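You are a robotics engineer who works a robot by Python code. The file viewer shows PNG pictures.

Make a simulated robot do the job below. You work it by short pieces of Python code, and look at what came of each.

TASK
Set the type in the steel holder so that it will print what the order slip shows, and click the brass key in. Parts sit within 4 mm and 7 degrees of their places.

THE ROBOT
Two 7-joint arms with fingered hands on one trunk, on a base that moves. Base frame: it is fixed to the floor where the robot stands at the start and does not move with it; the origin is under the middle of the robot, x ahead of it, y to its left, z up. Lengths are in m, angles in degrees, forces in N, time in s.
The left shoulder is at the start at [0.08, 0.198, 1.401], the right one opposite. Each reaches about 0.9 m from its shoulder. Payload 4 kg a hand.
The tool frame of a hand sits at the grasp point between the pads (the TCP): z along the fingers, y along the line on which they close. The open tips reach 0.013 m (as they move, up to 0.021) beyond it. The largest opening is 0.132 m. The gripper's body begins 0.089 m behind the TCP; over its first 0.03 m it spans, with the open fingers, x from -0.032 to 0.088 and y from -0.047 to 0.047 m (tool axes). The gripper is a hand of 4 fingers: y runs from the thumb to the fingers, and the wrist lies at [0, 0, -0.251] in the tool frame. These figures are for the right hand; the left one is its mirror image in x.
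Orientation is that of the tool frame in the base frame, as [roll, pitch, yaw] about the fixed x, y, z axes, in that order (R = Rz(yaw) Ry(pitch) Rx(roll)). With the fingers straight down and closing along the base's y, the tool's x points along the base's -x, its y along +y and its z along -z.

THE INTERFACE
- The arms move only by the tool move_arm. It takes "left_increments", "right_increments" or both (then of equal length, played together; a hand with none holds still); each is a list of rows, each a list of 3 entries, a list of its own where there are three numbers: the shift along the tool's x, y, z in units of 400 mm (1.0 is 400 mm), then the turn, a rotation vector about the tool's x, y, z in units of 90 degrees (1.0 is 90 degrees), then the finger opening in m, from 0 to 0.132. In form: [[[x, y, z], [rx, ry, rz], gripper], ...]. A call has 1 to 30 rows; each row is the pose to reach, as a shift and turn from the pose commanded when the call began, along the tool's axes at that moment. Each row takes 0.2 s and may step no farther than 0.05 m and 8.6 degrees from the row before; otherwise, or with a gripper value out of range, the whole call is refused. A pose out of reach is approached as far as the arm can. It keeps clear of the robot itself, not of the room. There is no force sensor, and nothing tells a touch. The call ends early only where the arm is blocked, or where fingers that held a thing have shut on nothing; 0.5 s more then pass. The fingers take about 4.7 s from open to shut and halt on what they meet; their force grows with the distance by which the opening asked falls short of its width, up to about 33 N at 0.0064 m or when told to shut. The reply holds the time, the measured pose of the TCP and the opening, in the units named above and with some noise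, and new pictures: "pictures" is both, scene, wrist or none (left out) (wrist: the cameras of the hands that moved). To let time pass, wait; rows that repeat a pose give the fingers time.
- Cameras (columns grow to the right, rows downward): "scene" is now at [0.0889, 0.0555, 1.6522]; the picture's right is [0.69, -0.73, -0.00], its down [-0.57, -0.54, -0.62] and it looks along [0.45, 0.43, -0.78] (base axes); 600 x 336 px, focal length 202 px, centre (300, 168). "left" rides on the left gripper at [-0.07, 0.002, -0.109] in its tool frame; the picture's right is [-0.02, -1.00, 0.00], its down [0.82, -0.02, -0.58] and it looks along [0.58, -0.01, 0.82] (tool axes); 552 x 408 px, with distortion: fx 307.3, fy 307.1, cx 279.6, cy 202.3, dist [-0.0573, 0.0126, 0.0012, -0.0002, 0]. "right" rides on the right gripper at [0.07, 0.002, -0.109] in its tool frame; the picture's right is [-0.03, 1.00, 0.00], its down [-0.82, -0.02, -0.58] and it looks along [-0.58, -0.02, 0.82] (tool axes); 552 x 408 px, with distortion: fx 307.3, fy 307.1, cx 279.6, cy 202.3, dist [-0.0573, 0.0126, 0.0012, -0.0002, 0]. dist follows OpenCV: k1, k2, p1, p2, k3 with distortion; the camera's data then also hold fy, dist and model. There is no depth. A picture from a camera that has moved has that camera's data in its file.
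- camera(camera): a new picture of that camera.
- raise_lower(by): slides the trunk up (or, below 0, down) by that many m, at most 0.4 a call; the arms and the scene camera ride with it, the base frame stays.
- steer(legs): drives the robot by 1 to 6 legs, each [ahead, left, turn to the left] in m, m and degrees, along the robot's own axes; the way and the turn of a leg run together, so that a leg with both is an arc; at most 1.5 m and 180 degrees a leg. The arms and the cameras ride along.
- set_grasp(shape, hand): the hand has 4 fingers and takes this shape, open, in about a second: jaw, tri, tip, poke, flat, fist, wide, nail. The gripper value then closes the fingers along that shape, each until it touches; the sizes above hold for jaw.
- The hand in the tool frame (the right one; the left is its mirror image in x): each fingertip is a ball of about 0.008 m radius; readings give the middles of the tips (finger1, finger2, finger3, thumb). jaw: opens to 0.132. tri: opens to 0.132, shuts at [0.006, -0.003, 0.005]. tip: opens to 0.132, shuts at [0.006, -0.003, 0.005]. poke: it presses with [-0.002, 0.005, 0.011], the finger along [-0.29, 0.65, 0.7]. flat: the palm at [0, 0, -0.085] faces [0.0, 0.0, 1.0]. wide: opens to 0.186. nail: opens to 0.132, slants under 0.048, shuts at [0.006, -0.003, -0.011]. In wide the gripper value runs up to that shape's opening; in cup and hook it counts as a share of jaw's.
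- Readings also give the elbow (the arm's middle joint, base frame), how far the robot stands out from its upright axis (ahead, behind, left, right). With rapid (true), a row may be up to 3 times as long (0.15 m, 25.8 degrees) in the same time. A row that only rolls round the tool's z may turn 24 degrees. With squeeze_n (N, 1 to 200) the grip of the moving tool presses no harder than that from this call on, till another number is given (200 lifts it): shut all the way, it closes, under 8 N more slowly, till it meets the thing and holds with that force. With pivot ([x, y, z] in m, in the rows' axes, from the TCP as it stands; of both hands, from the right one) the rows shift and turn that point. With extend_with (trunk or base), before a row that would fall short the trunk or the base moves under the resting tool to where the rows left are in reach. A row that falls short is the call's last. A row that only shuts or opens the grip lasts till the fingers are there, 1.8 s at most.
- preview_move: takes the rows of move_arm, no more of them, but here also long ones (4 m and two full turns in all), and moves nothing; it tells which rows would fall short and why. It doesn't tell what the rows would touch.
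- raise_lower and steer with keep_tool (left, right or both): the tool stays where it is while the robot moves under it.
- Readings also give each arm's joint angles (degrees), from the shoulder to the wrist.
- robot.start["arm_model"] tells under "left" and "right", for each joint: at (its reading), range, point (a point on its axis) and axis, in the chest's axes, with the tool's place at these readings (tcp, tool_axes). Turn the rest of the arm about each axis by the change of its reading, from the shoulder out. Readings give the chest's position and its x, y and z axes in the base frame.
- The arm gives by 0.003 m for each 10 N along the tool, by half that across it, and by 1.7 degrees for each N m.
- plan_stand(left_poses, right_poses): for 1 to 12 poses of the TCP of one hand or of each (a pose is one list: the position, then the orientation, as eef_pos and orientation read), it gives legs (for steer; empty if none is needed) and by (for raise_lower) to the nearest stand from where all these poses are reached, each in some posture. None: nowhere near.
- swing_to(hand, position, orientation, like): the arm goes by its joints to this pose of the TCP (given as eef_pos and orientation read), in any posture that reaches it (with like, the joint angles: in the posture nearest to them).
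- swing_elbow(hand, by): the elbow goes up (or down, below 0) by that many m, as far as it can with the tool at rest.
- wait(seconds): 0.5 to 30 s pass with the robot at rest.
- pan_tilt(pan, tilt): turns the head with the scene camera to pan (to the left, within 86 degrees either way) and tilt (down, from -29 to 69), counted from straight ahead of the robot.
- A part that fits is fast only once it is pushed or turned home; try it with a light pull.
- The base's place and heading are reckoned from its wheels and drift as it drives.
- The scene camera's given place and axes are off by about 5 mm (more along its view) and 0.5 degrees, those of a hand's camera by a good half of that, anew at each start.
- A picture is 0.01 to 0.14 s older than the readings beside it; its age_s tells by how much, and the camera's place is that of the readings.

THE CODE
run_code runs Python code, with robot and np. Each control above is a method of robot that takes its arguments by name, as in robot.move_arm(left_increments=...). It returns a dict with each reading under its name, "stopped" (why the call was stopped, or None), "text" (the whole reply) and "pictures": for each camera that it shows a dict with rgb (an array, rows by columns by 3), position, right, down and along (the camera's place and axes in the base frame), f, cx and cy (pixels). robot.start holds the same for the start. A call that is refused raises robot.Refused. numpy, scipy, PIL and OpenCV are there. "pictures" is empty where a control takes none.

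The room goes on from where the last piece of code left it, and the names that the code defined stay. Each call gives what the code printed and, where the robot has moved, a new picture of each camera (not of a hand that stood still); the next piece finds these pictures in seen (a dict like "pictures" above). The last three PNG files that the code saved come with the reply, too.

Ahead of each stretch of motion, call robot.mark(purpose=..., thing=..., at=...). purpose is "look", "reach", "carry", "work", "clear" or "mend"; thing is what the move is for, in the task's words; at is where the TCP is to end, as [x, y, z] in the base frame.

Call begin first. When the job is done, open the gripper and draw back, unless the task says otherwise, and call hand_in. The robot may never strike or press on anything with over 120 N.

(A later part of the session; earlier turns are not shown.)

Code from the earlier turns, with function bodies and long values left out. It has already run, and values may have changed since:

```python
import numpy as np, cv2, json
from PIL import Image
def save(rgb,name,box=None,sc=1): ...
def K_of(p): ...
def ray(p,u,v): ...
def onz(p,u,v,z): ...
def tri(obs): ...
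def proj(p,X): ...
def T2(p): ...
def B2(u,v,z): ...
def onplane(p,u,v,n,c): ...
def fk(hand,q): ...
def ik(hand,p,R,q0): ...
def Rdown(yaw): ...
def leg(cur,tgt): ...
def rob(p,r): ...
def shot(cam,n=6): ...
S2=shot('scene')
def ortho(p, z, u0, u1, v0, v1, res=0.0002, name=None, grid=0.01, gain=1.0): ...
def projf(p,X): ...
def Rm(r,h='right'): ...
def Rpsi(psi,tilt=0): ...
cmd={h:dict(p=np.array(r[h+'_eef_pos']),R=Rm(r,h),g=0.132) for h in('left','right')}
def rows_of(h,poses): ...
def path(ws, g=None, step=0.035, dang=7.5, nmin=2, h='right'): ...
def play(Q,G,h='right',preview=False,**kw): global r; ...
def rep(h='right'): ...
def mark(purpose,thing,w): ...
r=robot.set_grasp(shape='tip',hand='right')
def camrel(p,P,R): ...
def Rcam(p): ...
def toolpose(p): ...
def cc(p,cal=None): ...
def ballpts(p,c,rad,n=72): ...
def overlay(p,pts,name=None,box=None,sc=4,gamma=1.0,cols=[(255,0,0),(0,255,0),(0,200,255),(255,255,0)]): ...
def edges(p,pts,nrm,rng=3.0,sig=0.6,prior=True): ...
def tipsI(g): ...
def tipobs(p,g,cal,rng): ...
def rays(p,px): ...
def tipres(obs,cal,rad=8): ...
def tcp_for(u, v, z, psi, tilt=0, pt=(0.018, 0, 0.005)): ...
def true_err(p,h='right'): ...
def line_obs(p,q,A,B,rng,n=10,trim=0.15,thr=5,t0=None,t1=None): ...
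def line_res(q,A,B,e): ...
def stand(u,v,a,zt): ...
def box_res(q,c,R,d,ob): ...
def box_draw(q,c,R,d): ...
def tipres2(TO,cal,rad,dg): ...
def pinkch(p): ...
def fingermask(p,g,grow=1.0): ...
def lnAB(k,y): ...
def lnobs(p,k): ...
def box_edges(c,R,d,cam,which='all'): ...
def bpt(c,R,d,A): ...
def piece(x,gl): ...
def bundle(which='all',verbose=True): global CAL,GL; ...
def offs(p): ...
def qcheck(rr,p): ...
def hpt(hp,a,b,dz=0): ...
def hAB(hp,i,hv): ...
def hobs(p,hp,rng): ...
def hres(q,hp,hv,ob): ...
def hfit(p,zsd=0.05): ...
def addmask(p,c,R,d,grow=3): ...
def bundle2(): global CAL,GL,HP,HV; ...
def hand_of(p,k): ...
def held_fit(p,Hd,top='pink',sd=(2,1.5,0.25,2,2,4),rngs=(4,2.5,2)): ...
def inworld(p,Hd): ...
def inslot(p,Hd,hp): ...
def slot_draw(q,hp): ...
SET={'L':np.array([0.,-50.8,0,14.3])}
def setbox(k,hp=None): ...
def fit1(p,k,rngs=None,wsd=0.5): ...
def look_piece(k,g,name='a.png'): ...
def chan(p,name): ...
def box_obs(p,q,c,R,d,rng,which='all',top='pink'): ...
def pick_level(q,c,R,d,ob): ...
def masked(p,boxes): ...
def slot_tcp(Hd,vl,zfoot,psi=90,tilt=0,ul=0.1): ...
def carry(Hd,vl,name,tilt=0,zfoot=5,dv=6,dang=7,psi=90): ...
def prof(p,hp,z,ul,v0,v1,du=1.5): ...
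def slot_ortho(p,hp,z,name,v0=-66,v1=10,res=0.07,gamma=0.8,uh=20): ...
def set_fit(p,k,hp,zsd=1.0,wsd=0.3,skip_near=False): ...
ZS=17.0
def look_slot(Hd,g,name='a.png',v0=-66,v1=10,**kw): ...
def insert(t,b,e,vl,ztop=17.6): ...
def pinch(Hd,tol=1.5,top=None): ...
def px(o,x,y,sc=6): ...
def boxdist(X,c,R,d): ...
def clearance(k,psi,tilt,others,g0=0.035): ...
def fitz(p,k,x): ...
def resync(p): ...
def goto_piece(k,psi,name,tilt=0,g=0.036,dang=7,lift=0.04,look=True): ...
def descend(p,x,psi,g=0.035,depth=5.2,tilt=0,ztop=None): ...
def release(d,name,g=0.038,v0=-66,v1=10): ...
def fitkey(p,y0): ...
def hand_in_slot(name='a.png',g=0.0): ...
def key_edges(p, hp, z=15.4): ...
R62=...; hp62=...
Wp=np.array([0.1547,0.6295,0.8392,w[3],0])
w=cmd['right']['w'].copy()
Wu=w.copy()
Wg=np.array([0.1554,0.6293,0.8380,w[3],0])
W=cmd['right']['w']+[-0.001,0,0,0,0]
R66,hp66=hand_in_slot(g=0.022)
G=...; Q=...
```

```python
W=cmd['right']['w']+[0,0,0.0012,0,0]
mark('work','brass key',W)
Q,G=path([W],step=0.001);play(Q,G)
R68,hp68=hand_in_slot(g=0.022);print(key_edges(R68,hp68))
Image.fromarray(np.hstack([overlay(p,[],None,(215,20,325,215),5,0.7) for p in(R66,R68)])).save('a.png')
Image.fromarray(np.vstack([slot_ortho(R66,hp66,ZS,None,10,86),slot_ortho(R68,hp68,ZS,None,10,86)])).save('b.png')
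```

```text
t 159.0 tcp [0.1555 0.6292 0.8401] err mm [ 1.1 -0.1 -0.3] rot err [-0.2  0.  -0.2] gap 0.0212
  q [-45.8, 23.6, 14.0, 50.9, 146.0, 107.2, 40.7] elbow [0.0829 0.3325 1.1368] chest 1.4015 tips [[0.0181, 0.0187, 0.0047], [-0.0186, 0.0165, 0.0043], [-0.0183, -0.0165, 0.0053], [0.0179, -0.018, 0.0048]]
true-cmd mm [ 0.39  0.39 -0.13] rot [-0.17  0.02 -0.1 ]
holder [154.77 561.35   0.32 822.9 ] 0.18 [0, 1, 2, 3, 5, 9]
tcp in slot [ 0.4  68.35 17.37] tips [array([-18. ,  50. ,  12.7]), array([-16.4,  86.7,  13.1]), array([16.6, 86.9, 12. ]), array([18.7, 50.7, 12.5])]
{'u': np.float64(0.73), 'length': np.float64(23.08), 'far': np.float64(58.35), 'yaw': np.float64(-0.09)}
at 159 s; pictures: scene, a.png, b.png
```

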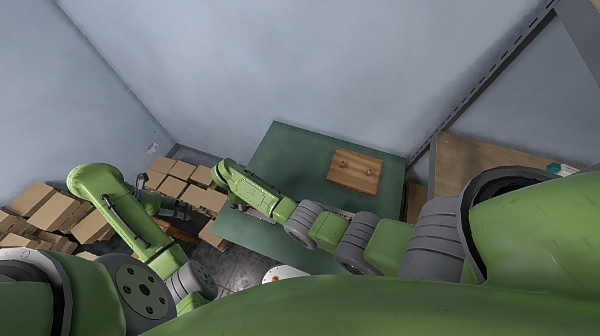

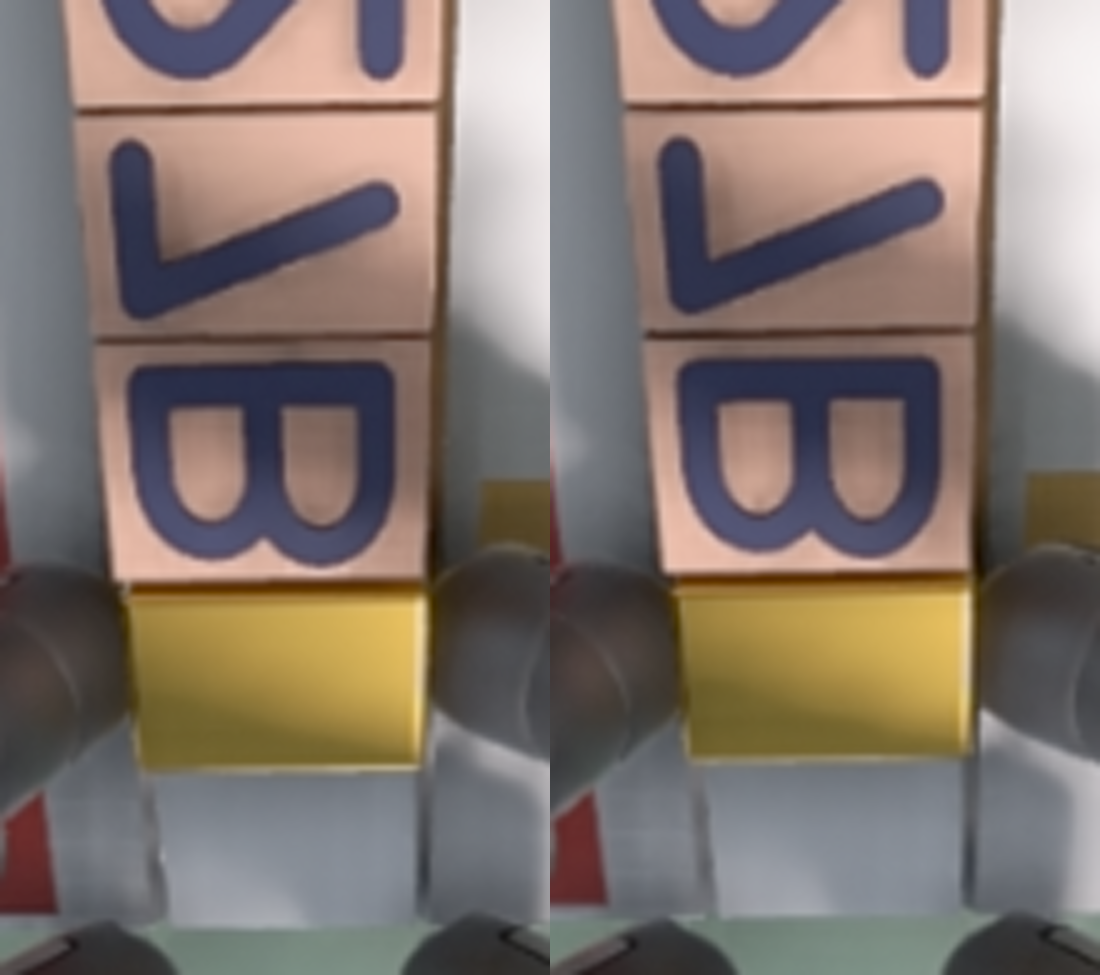

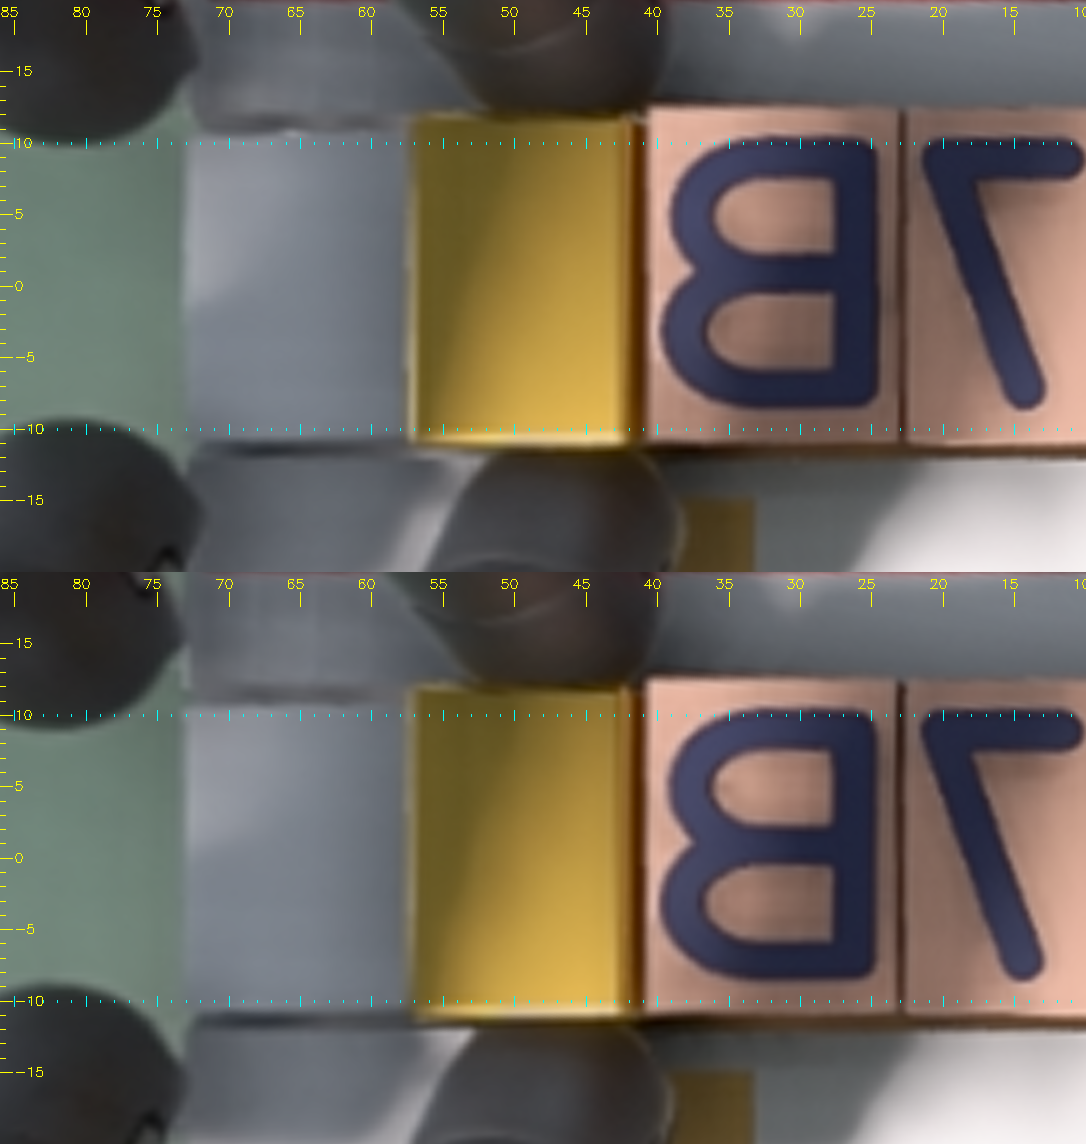

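```python
W=cmd['right']['w']+[0,-0.0018,0,0,0]
mark('work','brass key',W)
Q,G=path([W],step=0.002);play(Q,G)
R69,hp69=hand_in_slot(g=0.022);print(key_edges(R69,hp69))
Image.fromarray(np.hstack([overlay(p,[],None,(215,20,325,215),5,0.7) for p in(R68,R69)])).save('a.png')
Image.fromarray(np.vstack([slot_ortho(R68,hp68,ZS,None,10,86),slot_ortho(R69,hp69,ZS,None,10,86)])).save('b.png')
```

```text
t 159.7 tcp [0.1542 0.6278 0.8411] err mm [-0.2  0.3  0.7] rot err [-0.2 -0.1 -0.1] gap 0.0211
  q [-45.7, 23.3, 14.2, 51.3, 145.8, 107.5, 40.5] elbow [0.0809 0.3291 1.1332] chest 1.4015 tips [[0.0181, 0.0187, 0.0047], [-0.0186, 0.0165, 0.0043], [-0.0183, -0.0165, 0.0053], [0.0179, -0.018, 0.0048]]
true-cmd mm [ 1.25  1.19 -0.48] rot [-0.13 -0.02 -0.04]
holder [155.31 561.     0.23 821.65] 0.15 [0, 1, 2, 3, 5, 9]
tcp in slot [ 0.6  67.69 18.26] tips [array([-17.8,  49.3,  13.6]), array([-16.2,  86. ,  14. ]), array([16.8, 86.2, 12.9]), array([18.9, 50.1, 13.4])]
{'u': np.float64(0.7), 'length': np.float64(23.02), 'far': np.float64(58.32), 'yaw': np.float64(0.54)}
at 160 s; pictures: scene, a.png, b.png
```

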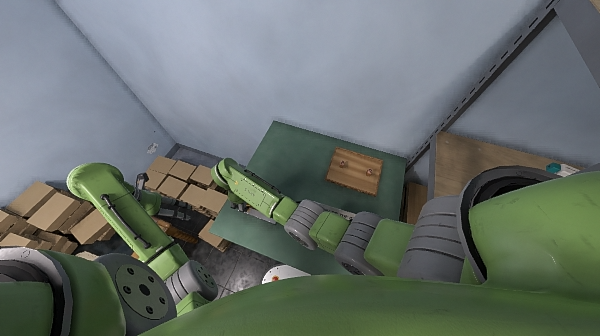

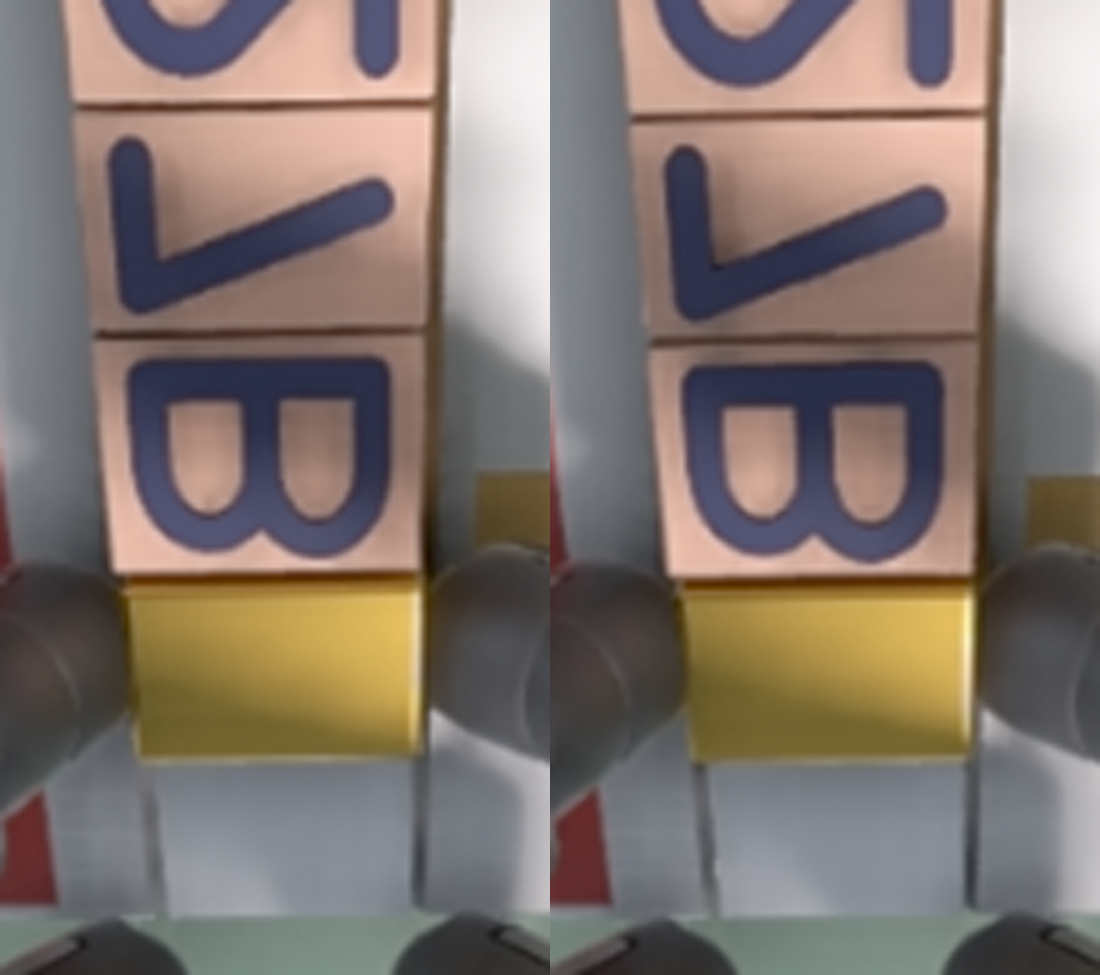

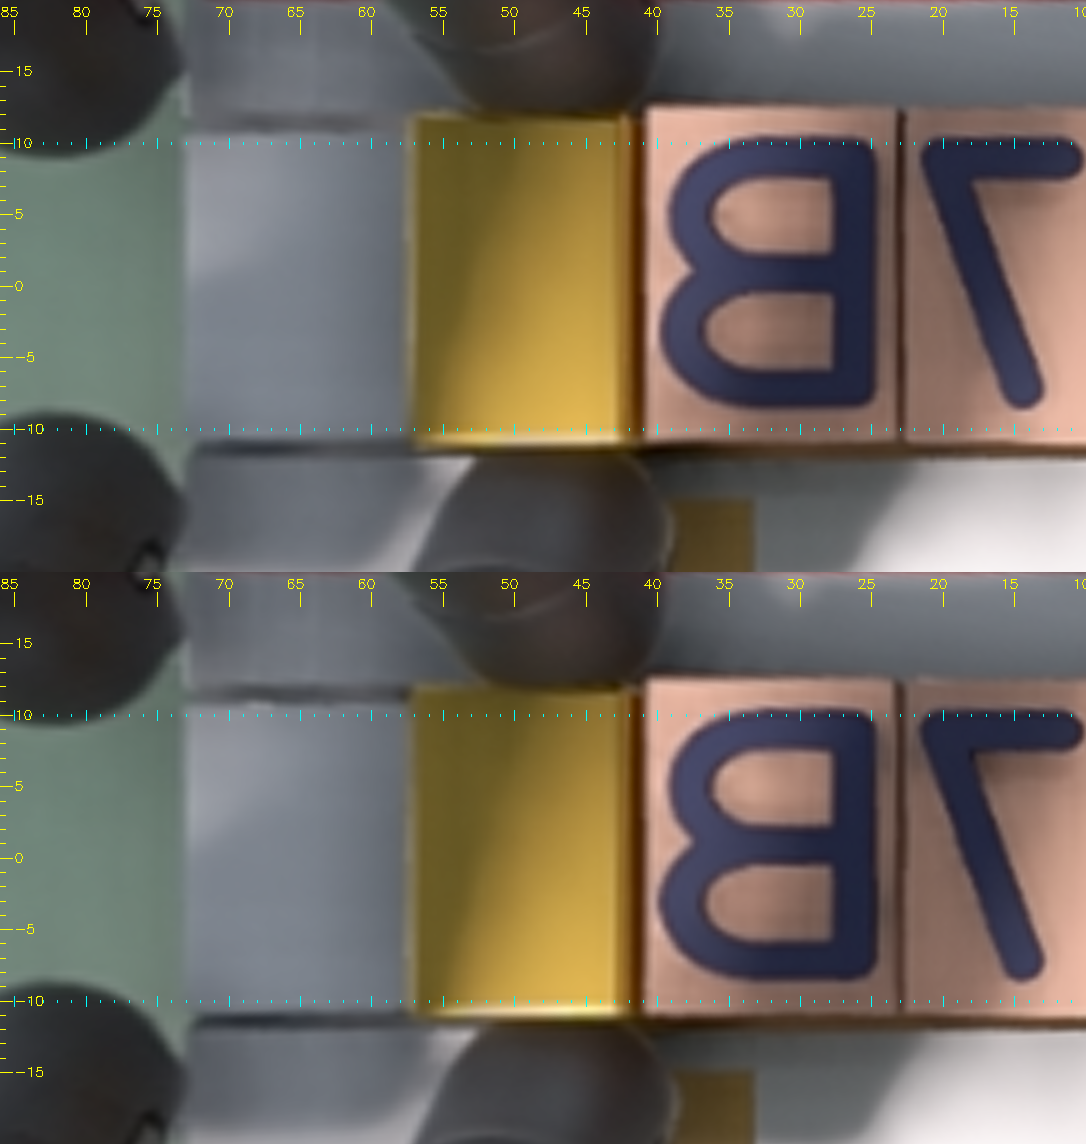

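```python
w=cmd['right']['w'].copy();Wf=np.array([0.155,0.555,0.96,90,0])
mark('clear','brass key',Wf)
play([w,w],[0.038,0.038])
if not r['stopped']:
    Q,G=path([w+[0,0,0.02,0,0],w+[0,-0.004,0.045,0,0],Wf],g=0.08,step=0.03);play(Q,G)
RF=shot('right');fingermask(RF,0.08);RF=masked(RF,[setbox(k) for k in SET]);hpF,hob,rms=hfit(RF,2);print(hpF,rms,key_edges(RF,hpF))
im=slot_ortho(RF,hpF,ZS,None,-72,92,res=0.14,uh=44)
Image.fromarray(im).save('a.png')
Image.fromarray(im[150:480,::-1]).save('b.png')
SF=shot('scene')
Image.fromarray(np.vstack([overlay(p,[],None,(220,115,420,270),4) for p in(S2,SF)])).save('c.png')
```

```text
t 161.1 tcp [0.1547 0.6265 0.8406] err mm [ 0.3 -1.   0.2] rot err [-0.2  0.1  0. ] gap 0.036
  q [-45.7, 23.2, 14.3, 51.3, 145.7, 107.7, 40.4] elbow [0.0809 0.3291 1.1332] chest 1.4015 tips [[0.0176, 0.0272, 0.005], [-0.0182, 0.0259, 0.0049], [-0.0178, -0.0276, 0.0052], [0.0178, -0.0264, 0.0065]]
t 163.1 tcp [0.1574 0.5558 0.9594] err mm [ 2.4  0.8 -0.6] rot err [-0.1 -0.1 -0.1] gap 0.08
  q [-43.2, -1.4, 43.2, 69.8, 122.2, 145.3, 15.5] elbow [0.0725 0.2671 1.1317] chest 1.4015 tips [[0.0182, 0.0489, 0.0054], [-0.0176, 0.0478, 0.0068], [-0.0188, -0.0479, 0.0057], [0.0177, -0.0485, 0.0061]]
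[154.537  560.2347   0.1045 822.7868] 0.12832715060709585 {'u': np.float64(0.44), 'length': np.float64(23.99), 'far': np.float64(58.1), 'yaw': np.float64(0.42)}
at 163 s; pictures: scene, right, a.png, b.png, c.png
```

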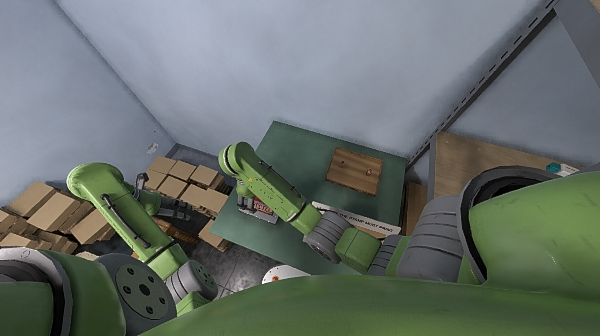

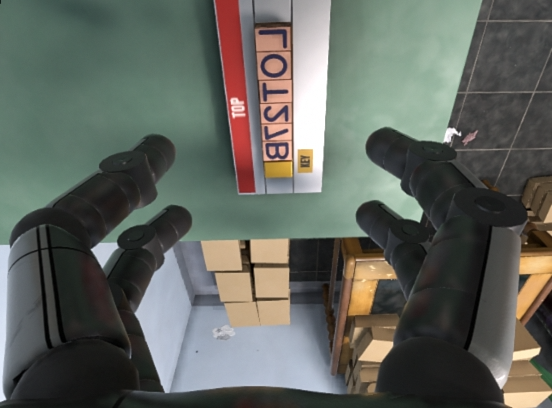

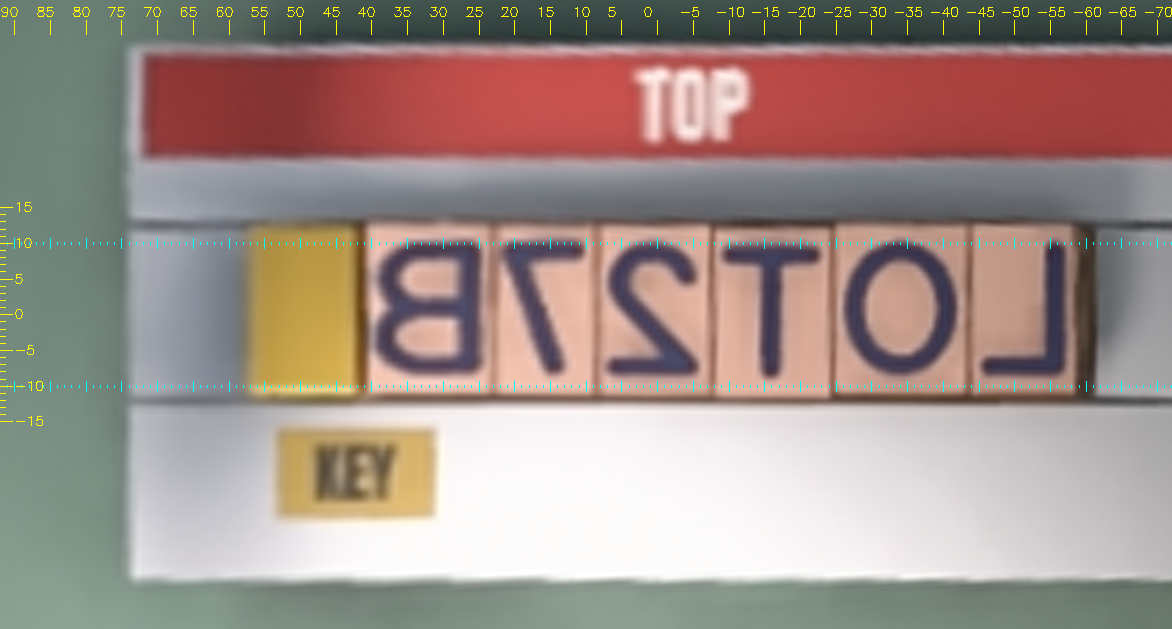

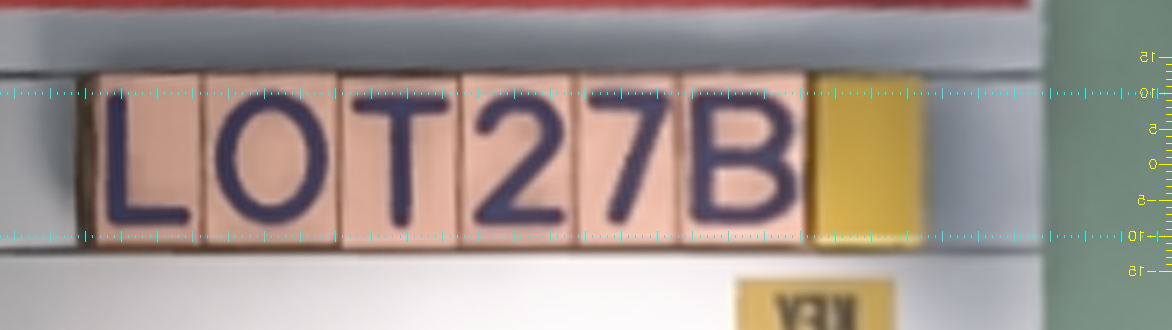

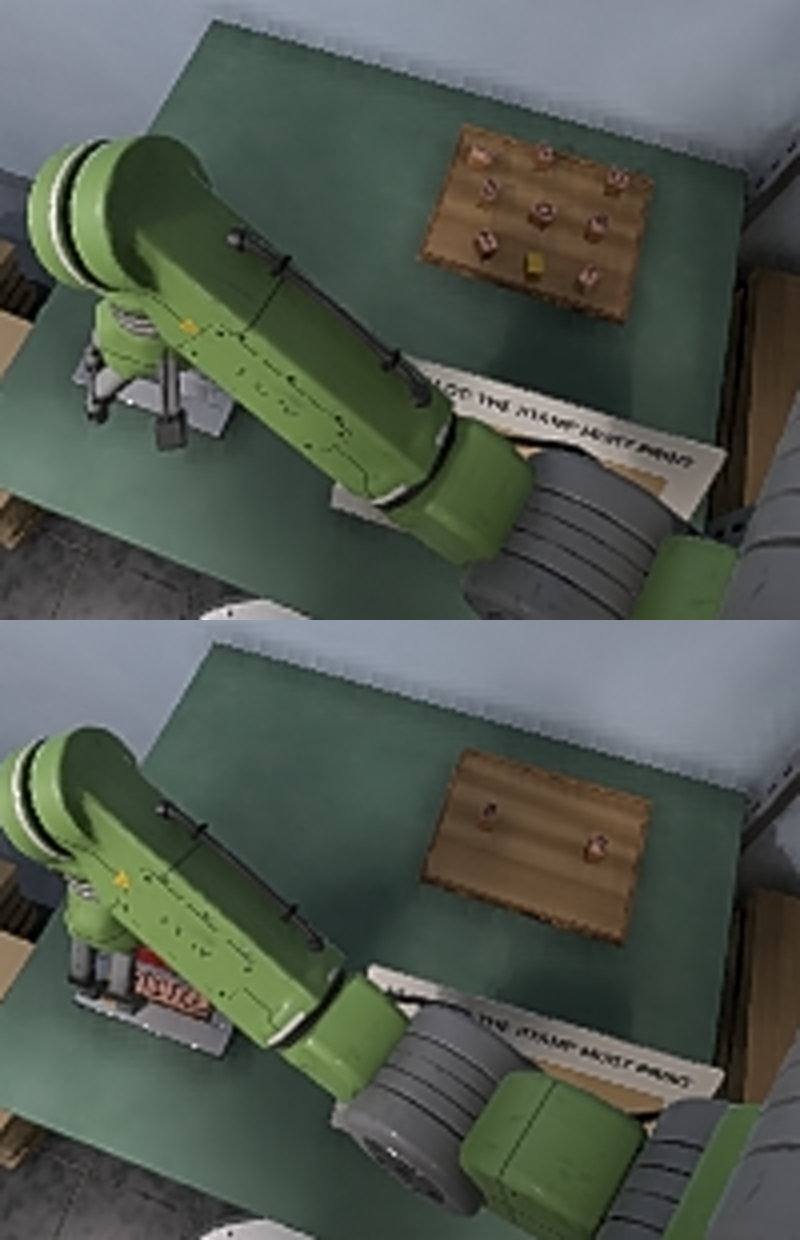

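Request:
hand_in()

```text
Handed in.
```

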